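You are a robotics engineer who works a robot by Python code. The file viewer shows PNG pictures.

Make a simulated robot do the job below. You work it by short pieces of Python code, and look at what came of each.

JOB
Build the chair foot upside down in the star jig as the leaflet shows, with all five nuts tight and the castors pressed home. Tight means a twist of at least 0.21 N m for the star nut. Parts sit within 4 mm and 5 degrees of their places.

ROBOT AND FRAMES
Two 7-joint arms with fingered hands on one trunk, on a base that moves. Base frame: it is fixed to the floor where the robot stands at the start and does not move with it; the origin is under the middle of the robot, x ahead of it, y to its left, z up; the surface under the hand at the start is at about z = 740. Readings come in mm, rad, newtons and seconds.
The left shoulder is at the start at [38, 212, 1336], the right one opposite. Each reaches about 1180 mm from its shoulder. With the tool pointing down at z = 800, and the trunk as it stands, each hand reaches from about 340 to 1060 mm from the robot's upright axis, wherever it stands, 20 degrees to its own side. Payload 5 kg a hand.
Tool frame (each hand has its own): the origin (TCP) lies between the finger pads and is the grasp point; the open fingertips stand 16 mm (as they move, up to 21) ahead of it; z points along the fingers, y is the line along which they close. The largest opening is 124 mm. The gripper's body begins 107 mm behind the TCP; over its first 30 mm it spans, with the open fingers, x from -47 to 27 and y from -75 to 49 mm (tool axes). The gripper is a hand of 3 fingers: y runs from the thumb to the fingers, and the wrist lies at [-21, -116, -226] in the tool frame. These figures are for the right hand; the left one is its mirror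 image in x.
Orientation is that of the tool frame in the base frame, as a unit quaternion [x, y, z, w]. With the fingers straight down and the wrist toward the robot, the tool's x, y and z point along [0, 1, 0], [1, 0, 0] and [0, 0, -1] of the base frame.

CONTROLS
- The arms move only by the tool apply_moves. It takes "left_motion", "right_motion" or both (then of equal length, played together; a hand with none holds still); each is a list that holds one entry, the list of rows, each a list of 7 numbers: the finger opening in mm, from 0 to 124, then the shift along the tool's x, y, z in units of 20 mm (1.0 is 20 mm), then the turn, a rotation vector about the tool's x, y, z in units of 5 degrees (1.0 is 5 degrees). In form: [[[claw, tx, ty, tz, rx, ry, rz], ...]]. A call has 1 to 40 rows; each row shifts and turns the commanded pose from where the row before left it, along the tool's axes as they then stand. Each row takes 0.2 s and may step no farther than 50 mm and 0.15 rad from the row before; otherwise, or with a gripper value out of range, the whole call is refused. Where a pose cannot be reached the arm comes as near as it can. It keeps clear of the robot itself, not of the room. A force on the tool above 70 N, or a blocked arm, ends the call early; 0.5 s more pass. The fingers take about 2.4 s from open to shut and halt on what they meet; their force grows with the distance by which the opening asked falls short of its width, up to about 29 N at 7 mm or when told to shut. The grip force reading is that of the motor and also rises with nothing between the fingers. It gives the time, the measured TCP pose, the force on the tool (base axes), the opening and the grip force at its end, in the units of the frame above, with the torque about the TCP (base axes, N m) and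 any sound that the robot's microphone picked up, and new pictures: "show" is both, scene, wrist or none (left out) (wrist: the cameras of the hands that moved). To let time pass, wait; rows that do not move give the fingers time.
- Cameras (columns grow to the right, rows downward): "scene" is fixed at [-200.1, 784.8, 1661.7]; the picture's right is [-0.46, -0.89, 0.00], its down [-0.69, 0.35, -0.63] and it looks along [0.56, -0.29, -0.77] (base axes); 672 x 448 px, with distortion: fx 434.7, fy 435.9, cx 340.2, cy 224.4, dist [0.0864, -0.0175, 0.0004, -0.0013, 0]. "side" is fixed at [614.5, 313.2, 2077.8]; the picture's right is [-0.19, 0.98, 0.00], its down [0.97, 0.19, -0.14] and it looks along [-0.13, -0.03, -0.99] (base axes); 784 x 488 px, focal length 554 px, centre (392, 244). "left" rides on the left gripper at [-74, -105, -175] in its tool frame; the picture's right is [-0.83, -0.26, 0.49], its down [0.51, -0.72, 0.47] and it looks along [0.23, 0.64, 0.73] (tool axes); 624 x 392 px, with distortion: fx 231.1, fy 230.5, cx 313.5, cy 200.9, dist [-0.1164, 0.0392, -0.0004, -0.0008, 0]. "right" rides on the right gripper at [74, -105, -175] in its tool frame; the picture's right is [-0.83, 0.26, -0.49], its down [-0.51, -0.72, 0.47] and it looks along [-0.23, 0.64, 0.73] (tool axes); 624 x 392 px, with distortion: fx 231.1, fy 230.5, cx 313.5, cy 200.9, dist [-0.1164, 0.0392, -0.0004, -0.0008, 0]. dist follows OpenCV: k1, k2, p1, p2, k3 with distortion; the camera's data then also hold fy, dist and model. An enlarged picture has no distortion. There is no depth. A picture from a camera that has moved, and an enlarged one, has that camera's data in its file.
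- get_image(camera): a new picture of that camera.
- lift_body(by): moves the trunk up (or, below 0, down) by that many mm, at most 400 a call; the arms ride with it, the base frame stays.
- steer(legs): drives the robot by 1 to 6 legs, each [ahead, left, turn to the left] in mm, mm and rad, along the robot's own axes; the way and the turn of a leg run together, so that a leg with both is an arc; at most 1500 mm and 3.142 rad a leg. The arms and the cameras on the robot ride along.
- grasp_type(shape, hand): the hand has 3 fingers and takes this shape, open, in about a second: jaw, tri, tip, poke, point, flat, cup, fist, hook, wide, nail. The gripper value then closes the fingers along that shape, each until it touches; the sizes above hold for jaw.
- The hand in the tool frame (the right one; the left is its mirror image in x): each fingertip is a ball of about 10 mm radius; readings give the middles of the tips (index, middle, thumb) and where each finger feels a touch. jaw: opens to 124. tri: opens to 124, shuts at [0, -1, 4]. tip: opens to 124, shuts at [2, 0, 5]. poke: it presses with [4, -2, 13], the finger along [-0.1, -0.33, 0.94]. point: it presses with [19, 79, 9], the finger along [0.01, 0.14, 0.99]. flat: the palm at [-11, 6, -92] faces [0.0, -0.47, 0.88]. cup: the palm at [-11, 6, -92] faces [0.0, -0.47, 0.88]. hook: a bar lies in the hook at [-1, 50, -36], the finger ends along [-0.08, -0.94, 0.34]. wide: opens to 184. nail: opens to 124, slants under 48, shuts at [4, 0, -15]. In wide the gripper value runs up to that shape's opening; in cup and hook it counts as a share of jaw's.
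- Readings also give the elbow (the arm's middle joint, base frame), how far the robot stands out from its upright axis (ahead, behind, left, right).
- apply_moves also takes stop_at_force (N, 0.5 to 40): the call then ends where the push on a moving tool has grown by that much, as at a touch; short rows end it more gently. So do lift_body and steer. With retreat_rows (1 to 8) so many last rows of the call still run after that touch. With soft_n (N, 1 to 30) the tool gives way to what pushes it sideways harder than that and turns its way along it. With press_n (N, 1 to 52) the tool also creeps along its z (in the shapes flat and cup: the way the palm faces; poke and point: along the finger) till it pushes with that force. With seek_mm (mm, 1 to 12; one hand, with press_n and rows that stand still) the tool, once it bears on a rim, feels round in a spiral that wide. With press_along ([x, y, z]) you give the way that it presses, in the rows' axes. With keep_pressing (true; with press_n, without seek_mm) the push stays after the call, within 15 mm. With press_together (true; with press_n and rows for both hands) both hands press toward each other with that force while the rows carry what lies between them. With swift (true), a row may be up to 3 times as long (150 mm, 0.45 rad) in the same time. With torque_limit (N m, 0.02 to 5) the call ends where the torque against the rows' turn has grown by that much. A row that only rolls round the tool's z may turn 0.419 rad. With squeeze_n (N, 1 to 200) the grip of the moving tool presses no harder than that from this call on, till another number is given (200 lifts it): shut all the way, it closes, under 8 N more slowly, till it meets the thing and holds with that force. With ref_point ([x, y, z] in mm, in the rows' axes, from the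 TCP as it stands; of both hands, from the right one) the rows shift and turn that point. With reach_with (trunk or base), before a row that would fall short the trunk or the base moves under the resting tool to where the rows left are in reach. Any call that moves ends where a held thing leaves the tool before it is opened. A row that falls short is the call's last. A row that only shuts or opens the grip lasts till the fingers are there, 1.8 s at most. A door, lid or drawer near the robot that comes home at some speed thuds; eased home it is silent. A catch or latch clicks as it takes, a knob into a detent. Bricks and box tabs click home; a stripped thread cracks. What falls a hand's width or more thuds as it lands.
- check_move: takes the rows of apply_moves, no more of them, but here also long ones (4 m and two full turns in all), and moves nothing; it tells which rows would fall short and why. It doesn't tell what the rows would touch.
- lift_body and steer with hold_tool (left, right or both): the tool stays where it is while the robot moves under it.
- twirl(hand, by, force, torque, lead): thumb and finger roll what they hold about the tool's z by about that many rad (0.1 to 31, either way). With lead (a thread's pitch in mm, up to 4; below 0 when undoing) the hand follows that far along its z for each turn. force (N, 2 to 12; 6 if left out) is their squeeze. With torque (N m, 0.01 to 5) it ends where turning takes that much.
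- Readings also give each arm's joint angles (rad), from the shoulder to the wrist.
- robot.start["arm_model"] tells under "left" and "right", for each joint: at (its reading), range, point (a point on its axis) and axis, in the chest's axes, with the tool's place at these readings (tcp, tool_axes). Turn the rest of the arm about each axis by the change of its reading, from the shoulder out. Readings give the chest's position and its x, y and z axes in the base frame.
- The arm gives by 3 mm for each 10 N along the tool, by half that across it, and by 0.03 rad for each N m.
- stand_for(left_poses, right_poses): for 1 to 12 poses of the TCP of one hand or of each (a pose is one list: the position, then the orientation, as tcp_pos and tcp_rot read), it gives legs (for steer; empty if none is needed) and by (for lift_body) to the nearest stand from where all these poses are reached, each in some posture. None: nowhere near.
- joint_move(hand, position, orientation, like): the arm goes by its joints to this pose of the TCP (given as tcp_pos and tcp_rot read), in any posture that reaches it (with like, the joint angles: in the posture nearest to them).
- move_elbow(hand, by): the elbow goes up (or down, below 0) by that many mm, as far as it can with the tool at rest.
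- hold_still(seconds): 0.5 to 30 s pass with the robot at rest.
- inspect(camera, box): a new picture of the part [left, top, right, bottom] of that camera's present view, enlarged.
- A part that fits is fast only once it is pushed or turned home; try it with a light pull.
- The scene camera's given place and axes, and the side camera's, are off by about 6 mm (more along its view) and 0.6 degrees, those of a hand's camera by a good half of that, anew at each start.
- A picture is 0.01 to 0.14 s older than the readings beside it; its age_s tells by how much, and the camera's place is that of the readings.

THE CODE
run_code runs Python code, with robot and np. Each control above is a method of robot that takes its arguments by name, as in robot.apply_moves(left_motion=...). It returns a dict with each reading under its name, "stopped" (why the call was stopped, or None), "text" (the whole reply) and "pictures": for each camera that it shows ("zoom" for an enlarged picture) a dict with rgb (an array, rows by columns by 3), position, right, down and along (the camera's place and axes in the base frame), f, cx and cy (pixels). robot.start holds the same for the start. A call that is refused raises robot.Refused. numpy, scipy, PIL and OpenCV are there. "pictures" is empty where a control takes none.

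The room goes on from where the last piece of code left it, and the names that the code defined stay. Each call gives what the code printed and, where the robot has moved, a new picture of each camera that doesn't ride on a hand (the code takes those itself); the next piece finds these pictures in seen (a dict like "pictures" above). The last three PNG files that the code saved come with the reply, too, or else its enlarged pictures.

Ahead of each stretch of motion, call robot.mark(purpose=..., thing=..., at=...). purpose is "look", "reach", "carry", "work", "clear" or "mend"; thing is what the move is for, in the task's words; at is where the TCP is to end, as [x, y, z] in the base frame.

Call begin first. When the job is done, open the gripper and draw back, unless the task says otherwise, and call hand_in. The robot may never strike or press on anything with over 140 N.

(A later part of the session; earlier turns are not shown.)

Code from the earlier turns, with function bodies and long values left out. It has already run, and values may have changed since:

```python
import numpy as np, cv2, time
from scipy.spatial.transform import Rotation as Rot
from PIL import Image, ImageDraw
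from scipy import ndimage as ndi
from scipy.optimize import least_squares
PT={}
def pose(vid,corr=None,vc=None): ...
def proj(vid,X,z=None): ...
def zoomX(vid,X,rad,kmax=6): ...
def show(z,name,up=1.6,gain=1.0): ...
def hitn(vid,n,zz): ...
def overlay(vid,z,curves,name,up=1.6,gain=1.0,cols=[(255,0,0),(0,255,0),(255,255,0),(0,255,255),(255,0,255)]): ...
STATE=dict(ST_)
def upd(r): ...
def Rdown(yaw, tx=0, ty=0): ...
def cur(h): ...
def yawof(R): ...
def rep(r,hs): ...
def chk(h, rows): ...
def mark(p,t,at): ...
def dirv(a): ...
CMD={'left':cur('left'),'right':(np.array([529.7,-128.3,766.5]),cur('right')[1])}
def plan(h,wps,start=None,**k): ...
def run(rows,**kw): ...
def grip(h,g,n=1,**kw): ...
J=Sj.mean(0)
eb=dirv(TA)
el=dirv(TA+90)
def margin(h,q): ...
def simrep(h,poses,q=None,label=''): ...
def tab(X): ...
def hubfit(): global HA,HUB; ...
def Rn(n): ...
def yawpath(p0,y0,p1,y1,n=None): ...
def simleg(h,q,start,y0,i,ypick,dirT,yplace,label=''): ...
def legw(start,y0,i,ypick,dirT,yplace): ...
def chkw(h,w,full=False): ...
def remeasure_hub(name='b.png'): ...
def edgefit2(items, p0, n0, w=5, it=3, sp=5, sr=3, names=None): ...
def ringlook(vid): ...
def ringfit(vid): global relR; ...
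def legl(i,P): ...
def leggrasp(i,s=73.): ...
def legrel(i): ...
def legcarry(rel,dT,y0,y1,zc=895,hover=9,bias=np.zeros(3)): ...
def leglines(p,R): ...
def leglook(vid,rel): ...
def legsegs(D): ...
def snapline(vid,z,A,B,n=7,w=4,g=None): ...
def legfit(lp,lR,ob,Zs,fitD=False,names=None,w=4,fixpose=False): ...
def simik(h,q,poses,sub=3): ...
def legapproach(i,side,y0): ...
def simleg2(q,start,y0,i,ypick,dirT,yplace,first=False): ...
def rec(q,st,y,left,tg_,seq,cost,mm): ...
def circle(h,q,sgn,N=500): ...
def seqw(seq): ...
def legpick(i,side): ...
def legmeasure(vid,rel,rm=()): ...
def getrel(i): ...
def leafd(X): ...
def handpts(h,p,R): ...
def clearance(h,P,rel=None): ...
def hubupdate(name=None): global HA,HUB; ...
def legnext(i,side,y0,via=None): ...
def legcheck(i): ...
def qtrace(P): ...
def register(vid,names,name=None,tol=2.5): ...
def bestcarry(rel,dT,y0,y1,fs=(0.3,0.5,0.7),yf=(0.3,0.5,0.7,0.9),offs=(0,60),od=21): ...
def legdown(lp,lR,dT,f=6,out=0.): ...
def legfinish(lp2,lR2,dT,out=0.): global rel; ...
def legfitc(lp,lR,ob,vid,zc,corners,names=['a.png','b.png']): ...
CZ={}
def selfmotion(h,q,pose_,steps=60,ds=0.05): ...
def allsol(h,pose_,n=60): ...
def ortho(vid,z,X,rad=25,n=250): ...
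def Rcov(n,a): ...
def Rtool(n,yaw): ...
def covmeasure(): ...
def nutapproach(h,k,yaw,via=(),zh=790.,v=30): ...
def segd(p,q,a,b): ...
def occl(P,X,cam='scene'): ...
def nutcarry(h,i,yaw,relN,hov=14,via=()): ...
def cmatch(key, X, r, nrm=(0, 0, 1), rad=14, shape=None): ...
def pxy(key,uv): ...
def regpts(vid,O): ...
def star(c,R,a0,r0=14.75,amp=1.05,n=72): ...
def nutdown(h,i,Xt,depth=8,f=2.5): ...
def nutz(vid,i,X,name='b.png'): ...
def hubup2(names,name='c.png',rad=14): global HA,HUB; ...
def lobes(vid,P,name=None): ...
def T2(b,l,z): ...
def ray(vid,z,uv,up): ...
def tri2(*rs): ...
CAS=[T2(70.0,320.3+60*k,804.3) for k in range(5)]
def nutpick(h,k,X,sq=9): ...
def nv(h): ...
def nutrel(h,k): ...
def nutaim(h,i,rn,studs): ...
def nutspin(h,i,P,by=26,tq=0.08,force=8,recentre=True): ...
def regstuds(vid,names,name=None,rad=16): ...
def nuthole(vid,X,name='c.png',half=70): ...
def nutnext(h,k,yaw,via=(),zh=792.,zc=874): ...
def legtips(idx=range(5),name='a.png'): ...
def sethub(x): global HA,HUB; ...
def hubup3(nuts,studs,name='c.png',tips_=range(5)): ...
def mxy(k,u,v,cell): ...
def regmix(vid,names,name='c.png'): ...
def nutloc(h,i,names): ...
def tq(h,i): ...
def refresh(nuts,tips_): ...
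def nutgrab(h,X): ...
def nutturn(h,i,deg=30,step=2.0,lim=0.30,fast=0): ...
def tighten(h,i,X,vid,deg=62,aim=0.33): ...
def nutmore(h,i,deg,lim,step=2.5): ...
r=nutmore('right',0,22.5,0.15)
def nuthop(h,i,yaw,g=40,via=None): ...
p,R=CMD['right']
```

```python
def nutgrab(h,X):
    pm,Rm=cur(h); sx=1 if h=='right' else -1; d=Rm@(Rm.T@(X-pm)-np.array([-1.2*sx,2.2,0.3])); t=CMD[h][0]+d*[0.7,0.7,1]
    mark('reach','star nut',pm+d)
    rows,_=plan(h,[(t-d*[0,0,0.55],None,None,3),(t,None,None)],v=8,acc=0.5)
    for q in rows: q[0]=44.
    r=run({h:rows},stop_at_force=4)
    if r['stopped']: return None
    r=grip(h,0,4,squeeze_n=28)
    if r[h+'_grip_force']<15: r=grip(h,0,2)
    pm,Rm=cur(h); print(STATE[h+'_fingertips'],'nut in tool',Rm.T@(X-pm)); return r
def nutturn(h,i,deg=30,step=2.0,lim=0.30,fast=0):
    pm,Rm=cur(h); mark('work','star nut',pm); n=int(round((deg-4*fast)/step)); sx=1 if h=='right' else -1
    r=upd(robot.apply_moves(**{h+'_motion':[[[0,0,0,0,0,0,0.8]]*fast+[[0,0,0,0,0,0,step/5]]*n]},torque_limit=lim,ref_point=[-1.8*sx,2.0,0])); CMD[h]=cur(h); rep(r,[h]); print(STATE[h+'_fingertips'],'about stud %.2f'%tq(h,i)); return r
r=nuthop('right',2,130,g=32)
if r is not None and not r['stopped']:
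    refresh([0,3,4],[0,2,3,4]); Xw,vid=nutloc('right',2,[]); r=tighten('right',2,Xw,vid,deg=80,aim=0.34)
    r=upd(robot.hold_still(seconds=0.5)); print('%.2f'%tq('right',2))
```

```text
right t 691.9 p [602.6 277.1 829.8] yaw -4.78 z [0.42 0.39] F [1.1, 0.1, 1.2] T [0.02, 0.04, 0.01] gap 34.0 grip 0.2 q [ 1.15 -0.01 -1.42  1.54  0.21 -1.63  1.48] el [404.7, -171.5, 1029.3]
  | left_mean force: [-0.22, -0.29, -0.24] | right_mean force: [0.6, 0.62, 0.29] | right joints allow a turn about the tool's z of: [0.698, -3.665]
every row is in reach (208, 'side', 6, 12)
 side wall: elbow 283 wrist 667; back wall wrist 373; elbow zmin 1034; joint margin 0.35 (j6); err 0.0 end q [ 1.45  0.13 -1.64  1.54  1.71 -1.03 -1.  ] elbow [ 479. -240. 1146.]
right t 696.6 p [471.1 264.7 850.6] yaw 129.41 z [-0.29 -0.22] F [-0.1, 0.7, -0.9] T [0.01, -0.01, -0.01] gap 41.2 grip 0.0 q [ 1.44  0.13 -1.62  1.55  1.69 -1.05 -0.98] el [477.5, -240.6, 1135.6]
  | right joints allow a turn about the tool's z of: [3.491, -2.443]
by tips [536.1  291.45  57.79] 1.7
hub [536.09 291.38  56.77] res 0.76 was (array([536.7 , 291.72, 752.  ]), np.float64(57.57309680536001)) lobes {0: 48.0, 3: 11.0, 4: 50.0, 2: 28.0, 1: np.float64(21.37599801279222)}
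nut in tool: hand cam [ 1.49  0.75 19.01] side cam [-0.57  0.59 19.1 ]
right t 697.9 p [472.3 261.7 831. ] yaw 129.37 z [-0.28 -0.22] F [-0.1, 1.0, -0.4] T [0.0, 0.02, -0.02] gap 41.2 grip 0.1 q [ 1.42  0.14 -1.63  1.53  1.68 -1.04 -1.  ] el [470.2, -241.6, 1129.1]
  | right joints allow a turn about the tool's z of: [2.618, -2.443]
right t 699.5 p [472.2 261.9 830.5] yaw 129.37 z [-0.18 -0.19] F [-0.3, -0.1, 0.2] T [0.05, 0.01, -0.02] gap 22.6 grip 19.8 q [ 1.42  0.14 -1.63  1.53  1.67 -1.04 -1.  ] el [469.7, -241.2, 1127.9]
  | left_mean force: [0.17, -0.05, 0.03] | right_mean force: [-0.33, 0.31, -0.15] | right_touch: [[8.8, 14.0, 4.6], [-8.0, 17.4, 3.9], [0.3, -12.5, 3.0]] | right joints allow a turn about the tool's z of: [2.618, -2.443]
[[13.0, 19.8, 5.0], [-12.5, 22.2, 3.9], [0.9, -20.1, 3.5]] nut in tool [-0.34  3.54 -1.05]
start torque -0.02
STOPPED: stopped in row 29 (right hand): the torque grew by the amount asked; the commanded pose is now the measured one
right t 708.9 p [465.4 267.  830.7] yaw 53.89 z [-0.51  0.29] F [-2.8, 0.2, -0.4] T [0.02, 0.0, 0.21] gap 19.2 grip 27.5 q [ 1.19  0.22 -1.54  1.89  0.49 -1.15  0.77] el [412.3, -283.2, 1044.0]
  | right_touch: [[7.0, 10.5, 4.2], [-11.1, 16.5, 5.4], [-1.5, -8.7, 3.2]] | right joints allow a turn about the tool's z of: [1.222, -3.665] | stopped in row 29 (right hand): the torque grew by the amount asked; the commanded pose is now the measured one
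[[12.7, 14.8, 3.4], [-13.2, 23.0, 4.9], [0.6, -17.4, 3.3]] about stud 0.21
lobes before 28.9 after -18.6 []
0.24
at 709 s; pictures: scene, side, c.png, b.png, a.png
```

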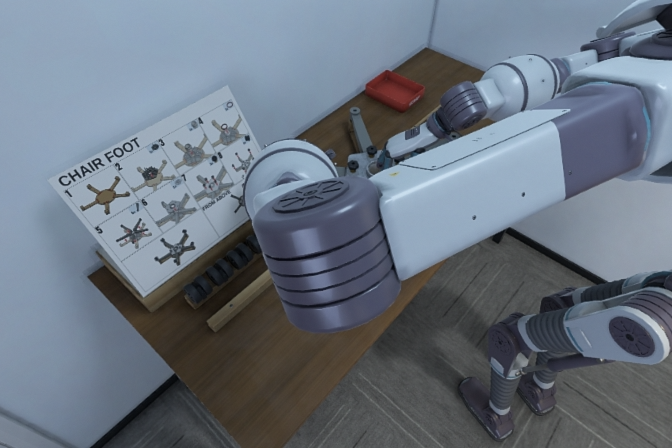

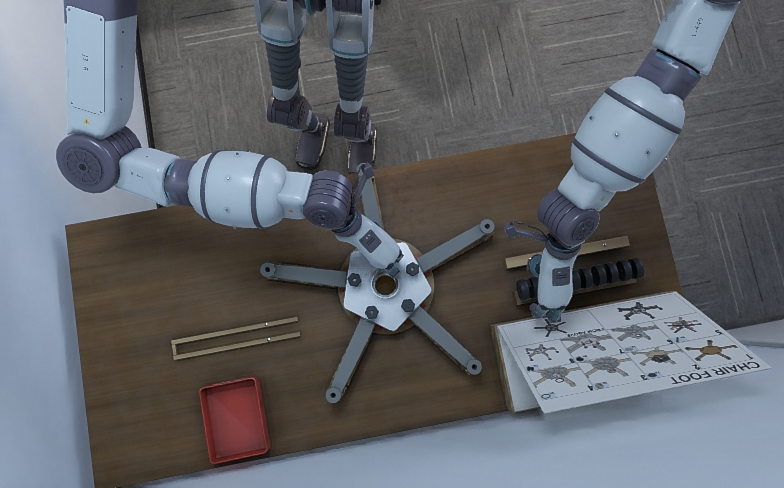

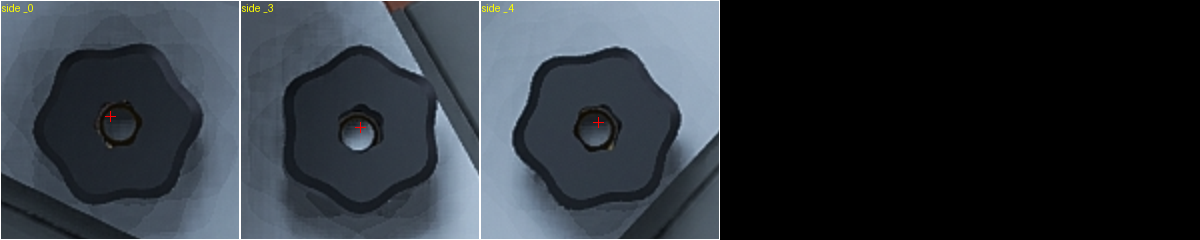

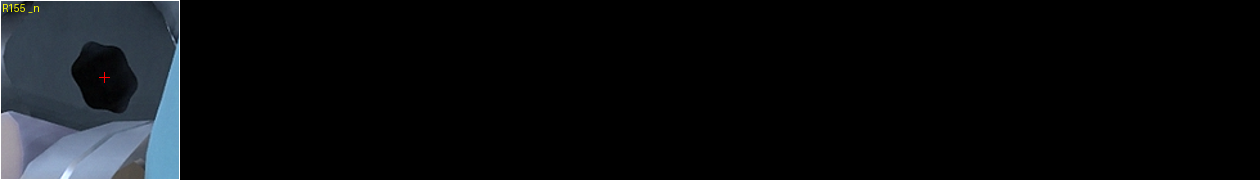

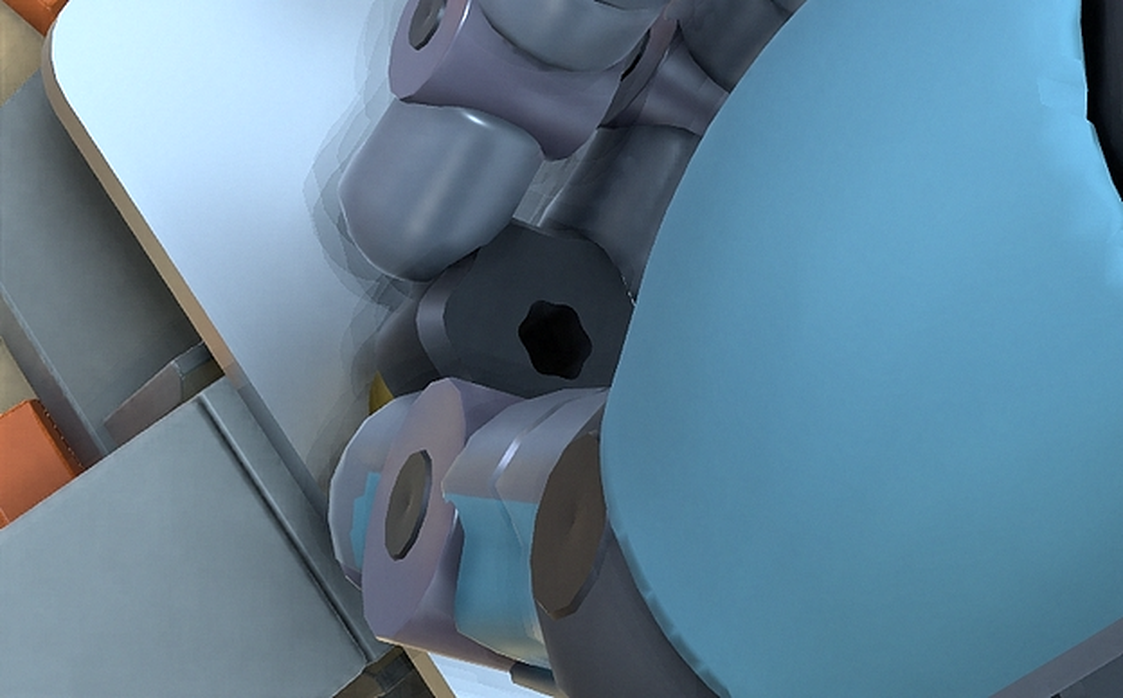

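```python
r=nutmore('right',2,17.5,0.2); print(STATE['right_fingertips'],STATE.get('right_touch'))
```

```text
right t 712.3 p [466.  268.1 831. ] yaw 36.67 z [-0.51  0.51] F [-1.2, 4.4, -0.4] T [0.04, -0.05, 0.38] gap 19.0 grip 27.9 q [ 1.12  0.18 -1.51  1.9   0.31 -1.36  1.03] el [389.6, -261.7, 1015.3]
  | right_touch: [[6.0, 10.1, 3.1], [-11.2, 17.5, 5.2], [-2.4, -9.3, 3.2]] | right joints allow a turn about the tool's z of: [0.873, -4.014]
lobes -26.36115926453499
about stud 0.36 0.40
[[11.8, 14.4, 2.9], [-13.2, 24.3, 4.6], [-0.9, -17.0, 3.4]] [[6.3, 10.3, 3.2], [-12.2, 17.1, 5.0], [-1.6, -8.6, 2.8]]
at 713 s; pictures: scene, side, b.png
```

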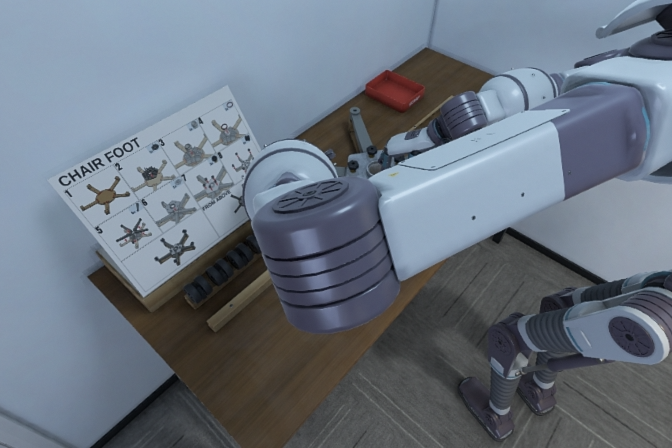

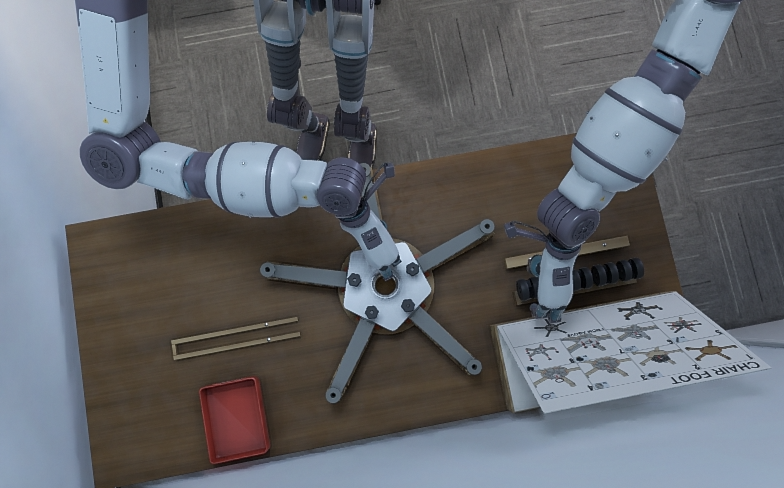

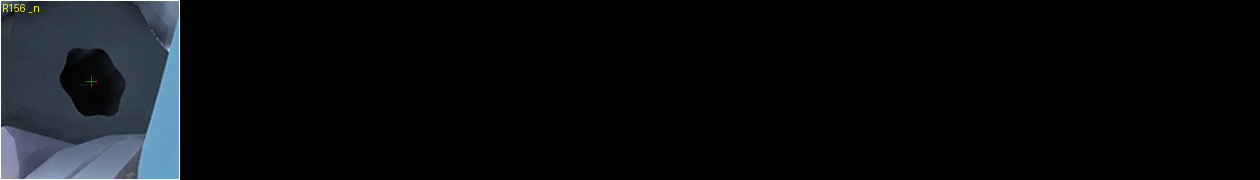

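```python
r=nuthop('right',4,15,g=33)
if r is not None and not r['stopped']:
    refresh([0,1,2],[0,1,2,3,4]); TP=legtips()
    for i in TP: print(i,(TP[i]-(J+270*dirv(57.38-72-72*i)))[:2])
    Xw,vid=nutloc('right',4,[]); l0=lobes(vid,Xw); r=nutgrab('right',Xw)
    if r is not None:
        t0=tq('right',4); print('start',t0)
        r=nutturn('right',4,30,step=2.0,lim=float(np.clip(0.31-0.7*t0,0.2,0.38)))
        v2=nv('right'); xy=nuthole(v2,Xw,'b.png'); X2=hitn(v2,xy,831.6); print('lobes before %.1f after %.1f'%(l0,lobes(v2,X2)))
```

```text
right t 715.1 p [466.2 271.  830.5] yaw 37.28 z [-0.41  0.72] F [-0.1, 1.1, -0.6] T [-0.03, -0.01, -0.01] gap 33.0 grip 0.0 q [ 1.12  0.18 -1.51  1.9   0.32 -1.35  1.02] el [389.6, -261.7, 1015.3]
  | left_mean force: [-0.1, 0.08, 0.02] | right_mean force: [0.21, 0.27, 0.14] | right joints allow a turn about the tool's z of: [0.873, -4.014]
every row is in reach (172, 'leaflet', 0, 7)
 side wall: elbow 334 wrist 746; back wall wrist 425; elbow zmin 1018; joint margin 0.32 (j2); err 0.0 end q [ 1.15 -0.08 -1.41  1.53  0.25 -1.49  1.21] elbow [ 404. -137. 1033.]
right t 717.2 p [572.1 348.5 848.7] yaw 14.38 z [ 0.06 -0.48] F [-0.8, 0.0, -0.5] T [0.02, 0.05, 0.0] gap 41.7 grip 0.0 q [ 1.25 -0.07 -1.5   1.52  0.33 -1.48  1.31] el [426.1, -136.8, 1065.0]
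  | right joints allow a turn about the tool's z of: [1.222, -2.793]
by tips [537.88 291.95  57.83] 1.9
hub [538.14 290.96  57.59] res 2.24 was (array([536.1 , 291.45, 752.  ]), np.float64(57.79406108940354)) lobes {0: 44.0, 3: 11.0, 4: 50.0, 2: 32.0, 1: 30.0}
0 [2.03 0.14]
1 [ 2.52 -0.37]
2 [ 0.64 -2.26]
3 [-2.22 -4.34]
4 [-0.83  0.71]
nut in tool: hand cam [ 1.19  3.33 17.09] side cam [ 2.03  3.67 17.18]
right t 718.4 p [572.7 351.4 832.9] yaw 14.38 z [-0.01 -0.57] F [0.6, 0.0, 0.2] T [-0.01, 0.03, 0.01] gap 41.7 grip 0.0 q [ 1.24 -0.08 -1.52  1.49  0.32 -1.45  1.32] el [426.3, -139.2, 1060.9]
  | right joints allow a turn about the tool's z of: [1.222, -2.618]
right t 720.0 p [572.4 351.8 832.6] yaw 14.38 z [-0.01 -0.57] F [0.2, -0.3, -0.3] T [-0.01, -0.04, -0.01] gap 19.6 grip 19.8 q [ 1.24 -0.08 -1.52  1.49  0.32 -1.45  1.32] el [426.3, -139.2, 1060.9]
  | left_mean force: [-0.09, -0.06, 0.06] | right_mean force: [0.28, 0.42, 0.36] | right_touch: [[8.5, 13.8, 4.7], [-10.2, 14.5, 4.8], [-2.1, -12.9, 4.0]] | right joints allow a turn about the tool's z of: [1.222, -2.618]
[[12.4, 19.2, 5.3], [-11.8, 19.3, 5.4], [0.1, -20.6, 3.6]] nut in tool [-1.64  2.38  1.06]
start -0.009281568026657897
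STOPPED: stopped in row 10 (right hand): the torque grew by the amount asked; the commanded pose is now the measured one
right t 723.5 p [573.3 353.9 831.8] yaw -1.78 z [ 0.16 -0.16] F [0.8, 4.2, 0.4] T [-0.03, -0.03, 0.23] gap 18.8 grip 28.5 q [ 1.2  -0.15 -1.5   1.43  0.26 -1.61  1.53] el [410.2, -103.1, 1053.5]
  | right_touch: [[8.1, 12.8, 3.8], [-11.9, 15.0, 5.2], [-1.7, -10.3, 2.9]] | right joints allow a turn about the tool's z of: [0.873, -2.967] | stopped in row 10 (right hand): the torque grew by the amount asked; the commanded pose is now the measured one
[[13.3, 16.7, 4.7], [-12.0, 21.2, 5.0], [-0.2, -17.9, 2.5]] about stud 0.22
lobes before -10.1 after -13.9
at 724 s; pictures: scene, side, c.png, a.png, b.png
```

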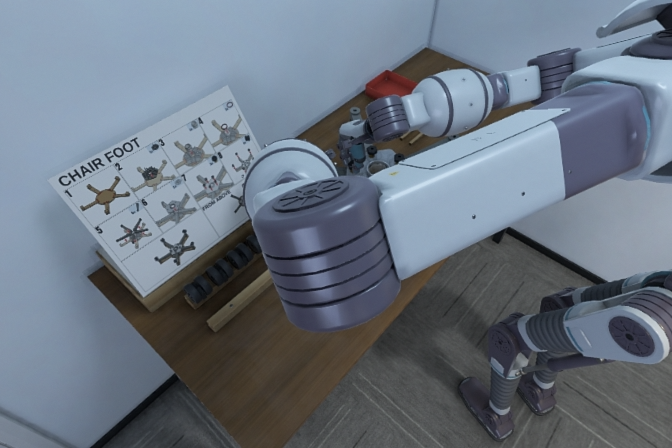

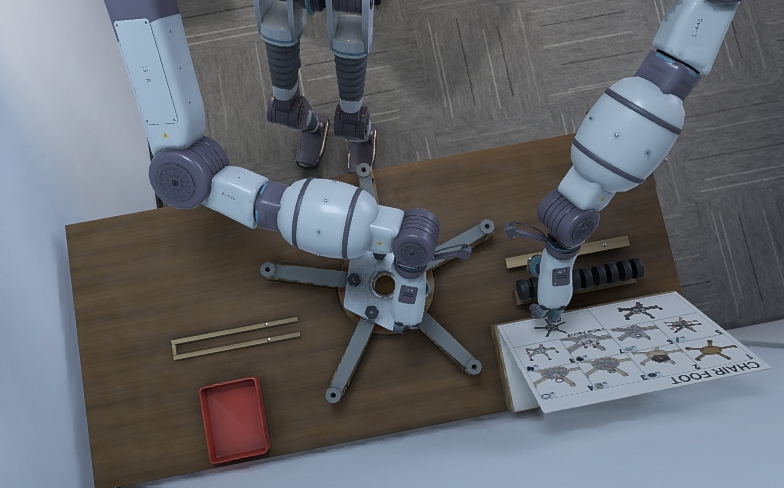

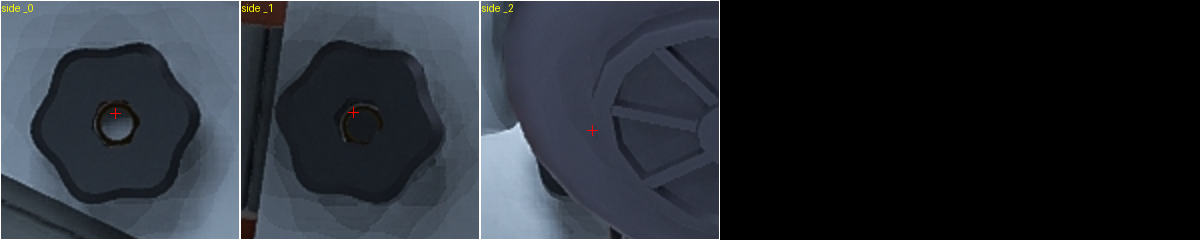

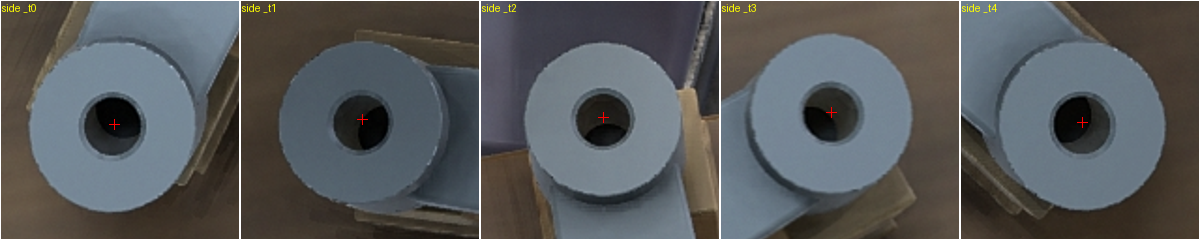

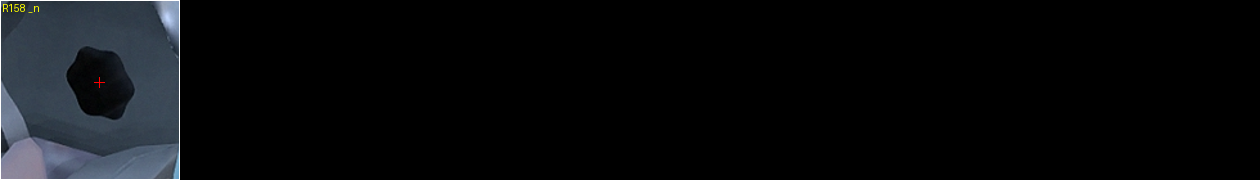

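```python
TP=legtips(); print(TP)
qL=STATE['left_joint angles']; pL,RL=CMD['left']
def casplan(p0,y0,T,y1,zc=925,zt=865,via=(),start=None):
    Rt=Rdown(y1); tp=np.r_[T[:2],zt]-17*dirv(y1); a=np.r_[p0[:2],zc]; b=np.r_[tp[:2],zc]; n=int(abs(y1-y0)//70+1)
    w=[(a,None,None,50)]+(list(via) if via else [(a+(b-a)*k/n,Rdown(y0+(y1-y0)*k/n),None,60) for k in range(1,n)])+[(b,Rt,None,20),(tp,Rt,None)]
    return plan('left',w,v=40,start=start)
for i,ys in {3:(-50.6,-20,20),2:(21.4,-20,-60,60),1:(93.4,60,3.4),0:(75.4,20,-20),4:(-50,-32.6,-80)}.items():
    for y in ys:
        rl,PL=casplan(pL,21.4,TP[i],y); o=simik('left',qL,PL); Q=np.array([x[0] for x in o])
        print(i,y,chk('left',rl)[:110],clearance('left',PL),Q[-1].round(2),o[-1][1][3].round(),np.round(min(margin('left',q) for q in Q),2),'err %.0f'%max(x[2] for x in o))
```

```text
{0: array([800.54, 224.61, 817.2 ]), 1: array([555.85,  22.83, 817.2 ]), 2: array([286.58, 192.33, 817.2 ]), 3: array([363.83, 497.37, 817.2 ]), 4: array([682.09, 521.04, 817.2 ])}
3 -50.6 every row is in reach (30, 'leaflet', 0, 0) [ 1.4   1.83 -1.81  2.06  2.1  -0.48 -1.2 ] [ -44.  685. 1366.] [0.39 4.  ] err 0
3 -20 every row is in reach (30, 'leaflet', 0, 0) [ 1.32  1.88 -1.83  2.22  0.9  -0.24  0.36] [ -64.  679. 1385.] [0.25 4.  ] err 0
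3 20 every row is in reach (31, 'leaflet', 0, 0) [ 1.55  1.84 -2.07  2.39  0.18 -0.82  1.57] [ -61.  682. 1348.] [0.07 4.  ] err 0
2 21.4 left hand would fall short: row 8, 9, 10, 11, 12, 13, 14, 15 (row 8: joint 4 at its end (1 is at the shoulder) (30, 'leaflet', 0, 0) [ 1.58  0.63 -2.51  2.47  0.15 -1.75  2.6 ] [ 413.  478. 1197.] [0.04 3.  ] err 147
2 -20 left hand would fall short: row 9, 10, 11, 12, 13, 14 (row 9: joint 4 at its end (1 is at the shoulder); short (30, 'leaflet', 0, 0) [ 1.61  1.17 -2.5   2.48 -0.28 -1.02  1.72] [ 231.  645. 1257.] [0.03 4.  ] err 127
2 -60 left hand would fall short: row 11, 12, 13 (row 11: joint 4 at its end (1 is at the shoulder); short by 35.0 m (31, 'leaflet', 0, 0) [ 1.71  1.42 -2.35  2.47  0.46 -0.45  0.45] [ 129.  682. 1296.] [0.05 4.  ] err 69
2 60 left hand would fall short: row 8, 9, 10, 11, 12, 13, 14, 15 (row 8: joint 4 at its end (1 is at the shoulder) (30, 'leaflet', 0, 0) [ 1.47  0.75 -2.13  2.49  0.61 -1.98  2.95] [ 374.  517. 1177.] [0.03 4.  ] err 96
1 93.4 left hand would fall short: row 6, 7, 8, 9, 10, 11, 12, 13, 14, 15, 16, 17, 18, 19, 20 (row 6: the arm would m (31, 'leaflet', 0, 0) [ 1.52  0.29 -1.7   1.59  1.14 -1.98  2.95] [ 479.  318. 1176.] [0.02 6.  ] err 74
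1 60 left hand would fall short: row 6, 7, 8, 9, 10, 11, 12, 13, 14, 15, 16, 17, 18, 19, 20 (row 6: the arm would m (31, 'leaflet', 0, 0) [ 1.58  0.36 -1.83  1.95  0.92 -1.93  2.7 ] [ 479.  347. 1202.] [0.02 6.  ] err 0
1 3.4 left hand would fall short: row 8, 9, 10, 11, 12, 13, 14, 15, 16, 17, 18, 19, 20 (row 8: the arm would meet th (30, 'leaflet', 0, 0) [ 1.48  0.64 -1.78  2.19  0.42 -1.51  1.75] [ 412.  470. 1178.] [0.13 4.  ] err 0
0 75.4 every row is in reach (28, 'leaflet', 0, 4) [ 1.56  0.51 -1.62  1.37  0.84 -1.73  2.24] [ 454.  414. 1204.] [0.22 6.  ] err 0
0 20 every row is in reach (30, 'leaflet', 0, 4) [ 1.57  0.76 -1.69  1.66  0.65 -1.17  1.53] [ 392.  518. 1226.] [0.43 4.  ] err 0
0 -20 every row is in reach (30, 'leaflet', 0, 0) [ 1.59  0.87 -1.71  1.6   0.97 -0.67  0.67] [ 362.  555. 1242.] [0.45 4.  ] err 0
4 -50 every row is in reach (-8, 'leaflet', 1, 13) [ 1.46  1.26 -1.58  1.38  2.14 -0.76 -1.1 ] [ 206.  657. 1264.] [0.49 4.  ] err 0
4 -32.6 every row is in reach (-1, 'leaflet', 0, 5) [ 1.48  1.31 -1.63  1.52  1.88 -0.56 -0.61] [ 183.  666. 1276.] [0.49 4.  ] err 0
4 -80 every row is in reach (-28, 'leaflet', 3, 17) [ 1.48  1.11 -1.55  1.12  2.25 -1.18 -1.65] [ 266.  626. 1246.] [0.49 4.  ] err 0
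at 724 s; pictures: scene, side, a.png
```

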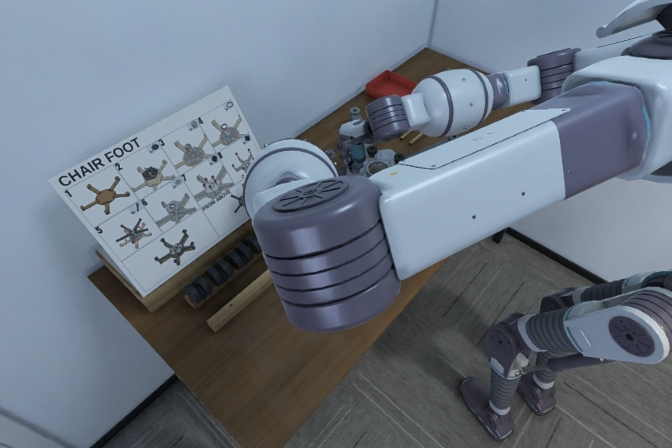

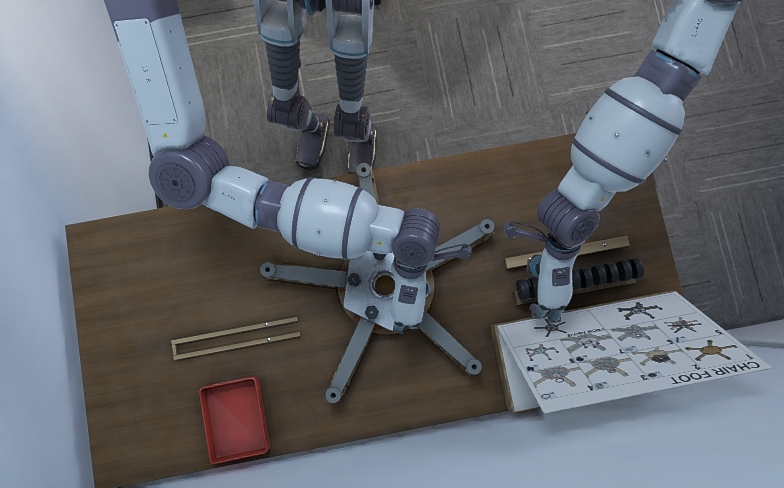

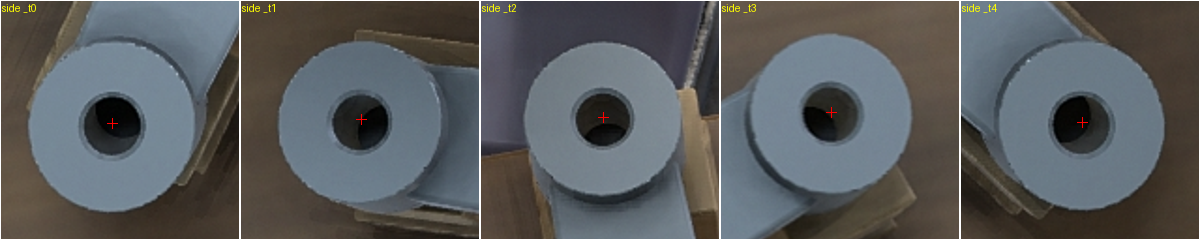

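```python
p,R=CMD['right']; mark('clear','star nut',[600,-210,950]); r=grip('right',42,1)
w=[(np.r_[p[:2],885],None,46,40),(np.array([600,-210,950.]),Rdown(-20),60)]
rl,PL=plan('right',w,v=42); t=chk('right',rl); c=clearance('right',PL); print(t,c); simrep('right',PL)
if 'every' in t and c[0]>40: r=run({'right':rl})
refresh([0,1,2,3,4],[0,1,2,3,4])
vid=nv('left'); pm,Rm=cur('left'); print('castor in tool',Rm.T@(CAS[0]-pm),STATE['left_fingertips'])
def cascurves(c,R,which='all'):
    # c: axle centre, R: columns = toward the stem, along the axle, up
    ax=R[:,1]; out=[]
    def ring(y,r): a=np.radians(np.linspace(0,360,90)); return c+y*ax+r*(np.cos(a)[:,None]*R[:,0]+np.sin(a)[:,None]*R[:,2])
    for y,r in [(-23,23),(-14,25),(-5,23),(5,23),(14,25),(23,23),(-23,18.5),(23,18.5)]: out.append(ring(y,r))
    return out
RC0=np.c_[eb,el,[0,0,1]]
z=zoomX(vid,CAS[0],50); overlay(vid,z,cascurves(CAS[0],RC0),'b.png',1.8,2.0)
```

```text
right t 725.1 p [573.1 353.5 831.9] yaw -2.27 z [ 0.16 -0.  ] F [-0.4, 0.0, -0.2] T [0.03, 0.04, 0.03] gap 44.7 grip 0.2 q [ 1.2  -0.15 -1.5   1.43  0.26 -1.62  1.54] el [410.2, -103.1, 1053.5]
  | left_mean force: [-0.04, 0.02, 0.12] | right_mean force: [0.4, 1.23, -0.3] | right joints allow a turn about the tool's z of: [0.873, -2.967]
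every row is in reach (0, 'side', 6, 16)
 side wall: elbow 75 wrist 367; back wall wrist 420; elbow zmin 1058; joint margin 0.19 (j6); err 0.0 end q [ 1.17  0.96 -1.17  2.22  0.52 -1.6   1.48] elbow [ 280. -583. 1154.]
by tips [537.8  291.85  57.8 ] 1.9
hub [536.85 291.63  58.36] res 3.02 was (array([537.88, 291.95, 752.  ]), np.float64(57.82839314179328)) lobes {0: 44.0, 3: 37.0, 4: 9.0, 2: 33.0, 1: 29.0}
castor in tool [ 0.44 -1.27 64.21] [[-12.1, 41.4, 5.5], [11.9, 40.4, 5.6], [-0.5, -42.1, 4.0]]
at 725 s; pictures: scene, side, a.png, c.png, b.png
```

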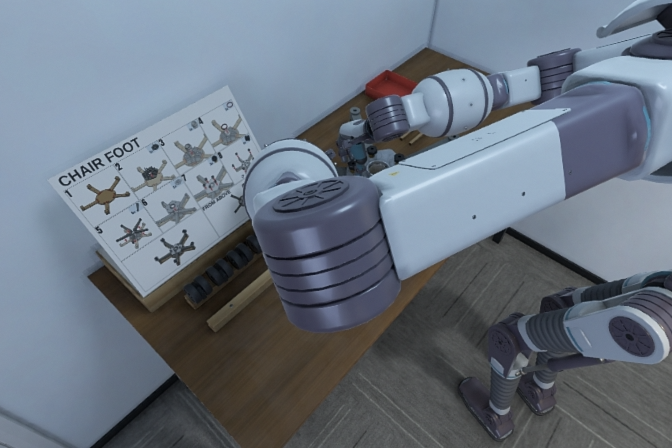

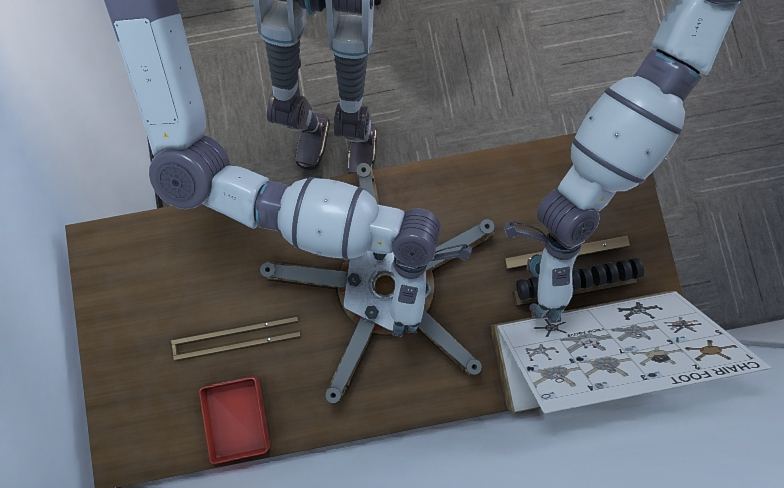

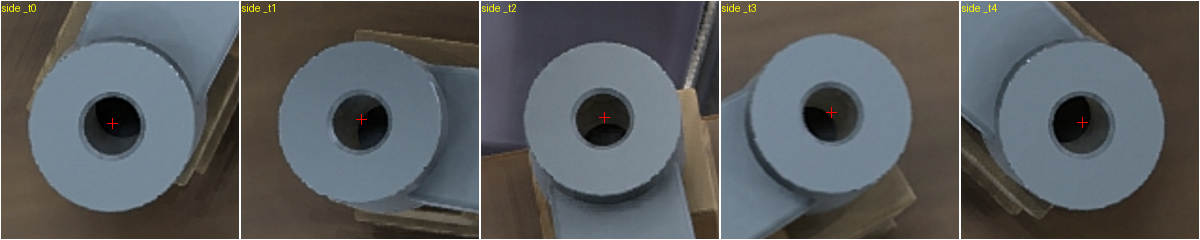

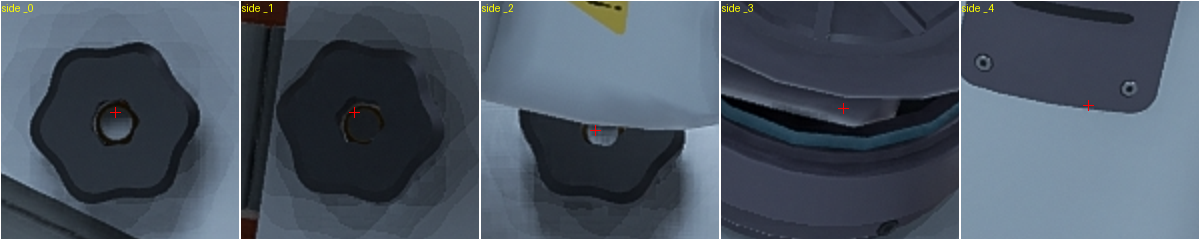

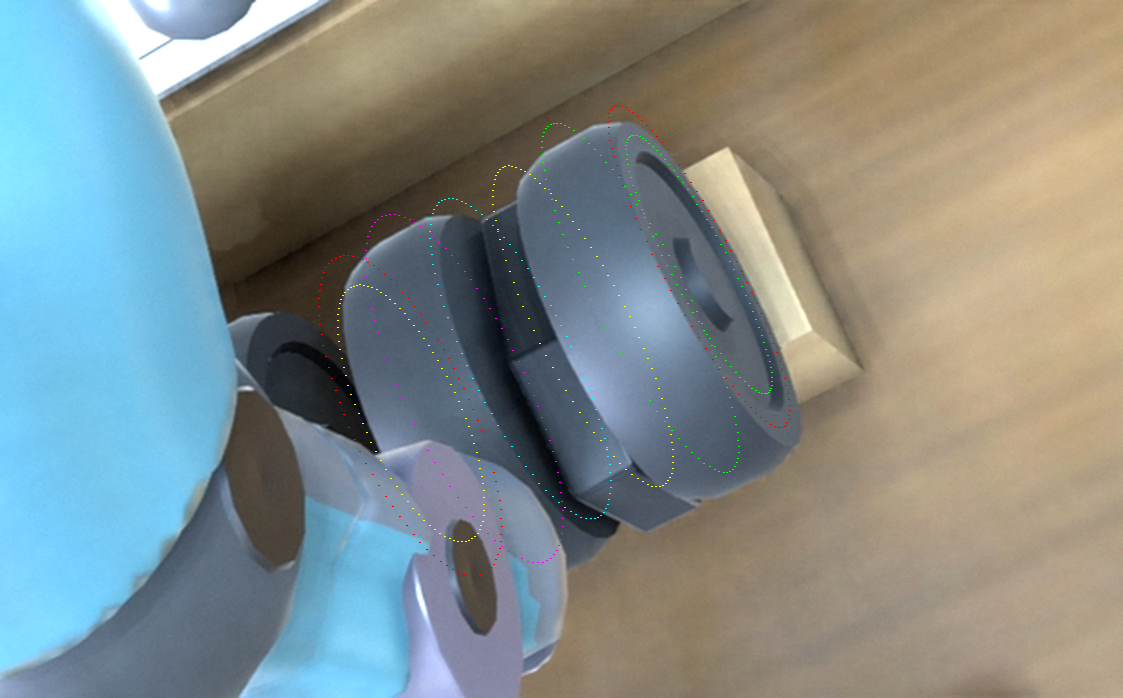

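```python
p,R=CMD['right']
for tgt,y in [([800,-130,930],-10),([780,-100,900],-20),([820,-200,920],-25),([850,-120,920],0),([740,-120,880],-30)]:
    w=[(np.r_[p[:2],885],None,46,40),(np.array(tgt,float),Rdown(y),60)]
    rl,PL=plan('right',w,v=42); o=simik('right',STATE['right_joint angles'],PL); print(tgt,y,clearance('right',PL),o[-1][0].round(2),o[-1][1][3].round(),np.round(margin('right',o[-1][0]),2))
vidc=vid; CZ[vidc,0]=z
def ringpts(c,R,y,r,n=48): a=np.arange(n)*2*np.pi/n; return c+y*R[:,1]+r*(np.cos(a)[:,None]*R[:,0]+np.sin(a)[:,None]*R[:,2])
CG=dict(W=23.,wi=5.,r1=23.,r2=18.5,R=25.)
def casedges(c,R,C,G,n=60):
    # visible edge samples: (kind,side,angle) -> 3D points
    v=R.T@(C-c); out=[]; a=np.arange(n)*2*np.pi/n; rad=np.c_[np.cos(a),0*a,np.sin(a)]
    def hidden(P):
        d=v-P; d/=np.linalg.norm(d,axis=1)[:,None]; h=np.zeros(len(P),bool)
        for t in np.arange(2.0,60,1.0):
            Q=P+d*t; ay=np.abs(Q[:,1]); rr=np.hypot(Q[:,0],Q[:,2]); u=(ay-(G['W']+G['wi'])/2)/((G['W']-G['wi'])/2)
            h|=(np.abs(u)<0.96)&(rr<G['R']-(G['R']-G['r1'])*u*u-0.35)
            h|=(ay<G['wi'])&(Q[:,2]<6)&(Q[:,0]>-22)&(Q[:,0]<26)
        return h
    for nm,y,r in [('o+',G['W'],G['r1']),('o-',-G['W'],G['r1']),('i+',G['wi'],G['r1']),('i-',-G['wi'],G['r1']),('r+',G['W'],G['r2']),('r-',-G['W'],G['r2'])]:
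        if nm[0]=='r' and (v[1]-y)*np.sign(y)<0.15*np.linalg.norm(v): continue
        P=rad*r+[0,y,0]; ok=~hidden(P); out+=[(nm,a[k]) for k in np.where(ok)[0]]
    return out
def caspt(nm,a,G):
    y=(G['wi'] if nm[0]=='i' else G['W'])*(1 if nm[1]=='+' else -1); r=G['r2'] if nm[0]=='r' else G['r1']; return np.array([r*np.cos(a),y,r*np.sin(a)])
def casfit(c,R,Zs,fitG=False,sp=4,sr=3,names=None,ws=(9,5,3,2.5),sig={},skip=None):
    G=dict(CG); GI={k:cv2.GaussianBlur(np.sqrt(z['rgb'].astype(np.float32).mean(2)+2),(0,0),0.9) for k,z in Zs.items()}; c0_,R0_=c.copy(),R.copy(); x=np.zeros(10)
    def un(x):
        G2=dict(G)
        if fitG: G2['W']+=x[6]; G2['wi']+=x[7]; G2['r1']+=x[8]; G2['r2']+=x[9]
        return c0_+x[:3],Rot.from_rotvec(np.radians(x[3:6])).as_matrix()@R0_,G2
    for w in ws:
        c,R,G2=un(x); E=[]
        for key,z in Zs.items():
            vid=key[0] if isinstance(key,tuple) else key; C=pose(vid)[1]; sc=np.linalg.norm(C-c)/z['f']; S=casedges(c,R,C,G2); H,W=GI[key].shape; ww=max(1.5,w*0.25/sc)
            if not S: continue
            U=proj(vid,np.array([c+R@caspt(n,a,G2) for n,a in S]),z); U2=proj(vid,np.array([c+R@caspt(n,a+0.02,G2) for n,a in S]),z)
            for (n,a),u,u2 in zip(S,U,U2):
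                if not(5<u[0]<W-5 and 5<u[1]<H-5) or (skip and skip(key,u)): continue
                t=u2-u; t/=np.linalg.norm(t); nn=np.array([t[1],-t[0]]); s=np.arange(-ww-1,ww+1.01,0.25)
                prof=np.mean([ndi.map_coordinates(GI[key],((u+b*t-0.5)[:,None]+nn[:,None]*s)[::-1],order=1) for b in(-2,0,2)],0); g=np.abs(np.gradient(prof))*4; g[:4]=0; g[-4:]=0
                j=np.argmax(g*np.exp(-0.5*(s/ww)**2*0.7))
                if g[j]>0.06 and 4<j<len(s)-5: E.append((key,vid,n,a,u+nn*s[j],nn,sc))
        def res(x):
            c,R,G2=un(x); o=[]
            for key in Zs:
                Ek=[e for e in E if e[0]==key]
                if not Ek: continue
                U=proj(Ek[0][1],np.array([c+R@caspt(e[2],e[3],G2) for e in Ek]),Zs[key]); o+=[(u-e[4])@e[5]*e[6]/sig.get(e[1],0.35) for u,e in zip(U,Ek)]
            return np.r_[o,x[:3]/sp,x[3:6]/sr,x[6:]/2]
        s_=least_squares(res,x,loss='cauchy',f_scale=max(1.0,w/4)); x=s_.x
    c,R,G2=un(x); e=s_.fun[:len(E)]; print('edges',len(E),'inl',(np.abs(e)<1).sum(),'c',c,'tab',tab(c)[0],'yaw %.2f'%np.degrees(np.arctan2(R[1,0],R[0,0])),'axle tilt %.2f'%(R[2,1]*57.3),G2 if fitG else '')
    if names:
        for (key,z),nm in zip(Zs.items(),names):
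            if nm is None: continue
            vid=key[0] if isinstance(key,tuple) else key; im=show(z,nm,1.7,2.0); d=ImageDraw.Draw(im); S=casedges(c,R,pose(vid)[1],G2,120)
            for u,v in proj(vid,np.array([c+R@caspt(n,a,G2) for n,a in S]),z)*1.7-0.5: d.point([(u,v),(u+1,v),(u,v+1)],fill=(255,0,0))
            for q,ee in zip([q for k in Zs for q in E if q[0]==k],e):
                if q[0]==key: u,v=q[4]*1.7-0.5; d.ellipse([u-2,v-2,u+2,v+2],outline=(0,255,0) if abs(ee)<1 else (255,160,0))
            im.save(nm)
    return c,R,G2
c,R,G=casfit(CAS[0]-2*eb,RC0,{('side',0):CZ['side',0],('R136',0):CZ['R136',0],(vidc,0):CZ[vidc,0]},fitG=True,names=['a.png','b.png','c.png'],sr=1)
```

```text
[800, -130, 930] -10 (66, 'side', 6, 15) [ 1.33  0.64 -1.21  1.66  0.57 -1.35  1.16] [ 394. -468. 1142.] [0.65 6.  ]
[780, -100, 900] -20 (93, 'side', 6, 14) [ 1.28  0.56 -1.22  1.67  0.47 -1.49  1.36] [ 400. -436. 1116.] [0.52 6.  ]
[820, -200, 920] -25 (61, 'side', 6, 17) [ 1.3   0.66 -1.17  1.59  0.52 -1.43  1.3 ] [ 385. -476. 1138.] [0.57 6.  ]
[850, -120, 920] 0 (79, 'side', 6, 15) [ 1.37  0.59 -1.24  1.49  0.66 -1.17  0.94] [ 413. -447. 1151.] [0.84 6.  ]
[740, -120, 880] -30 (90, 'side', 6, 14) [ 1.22  0.59 -1.21  1.74  0.41 -1.62  1.53] [ 381. -448. 1097.] [0.39 6.  ]
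edges 336 inl 248 c [483.93 615.81 804.57] tab [ 67.92 320.06 804.57] yaw 20.52 axle tilt -1.02 {'W': np.float64(23.120958247416702), 'wi': np.float64(4.883375606587557), 'r1': np.float64(22.065377202092293), 'r2': np.float64(19.85463251612222), 'R': 25.0}
at 725 s; pictures: a.png, b.png, c.png
```

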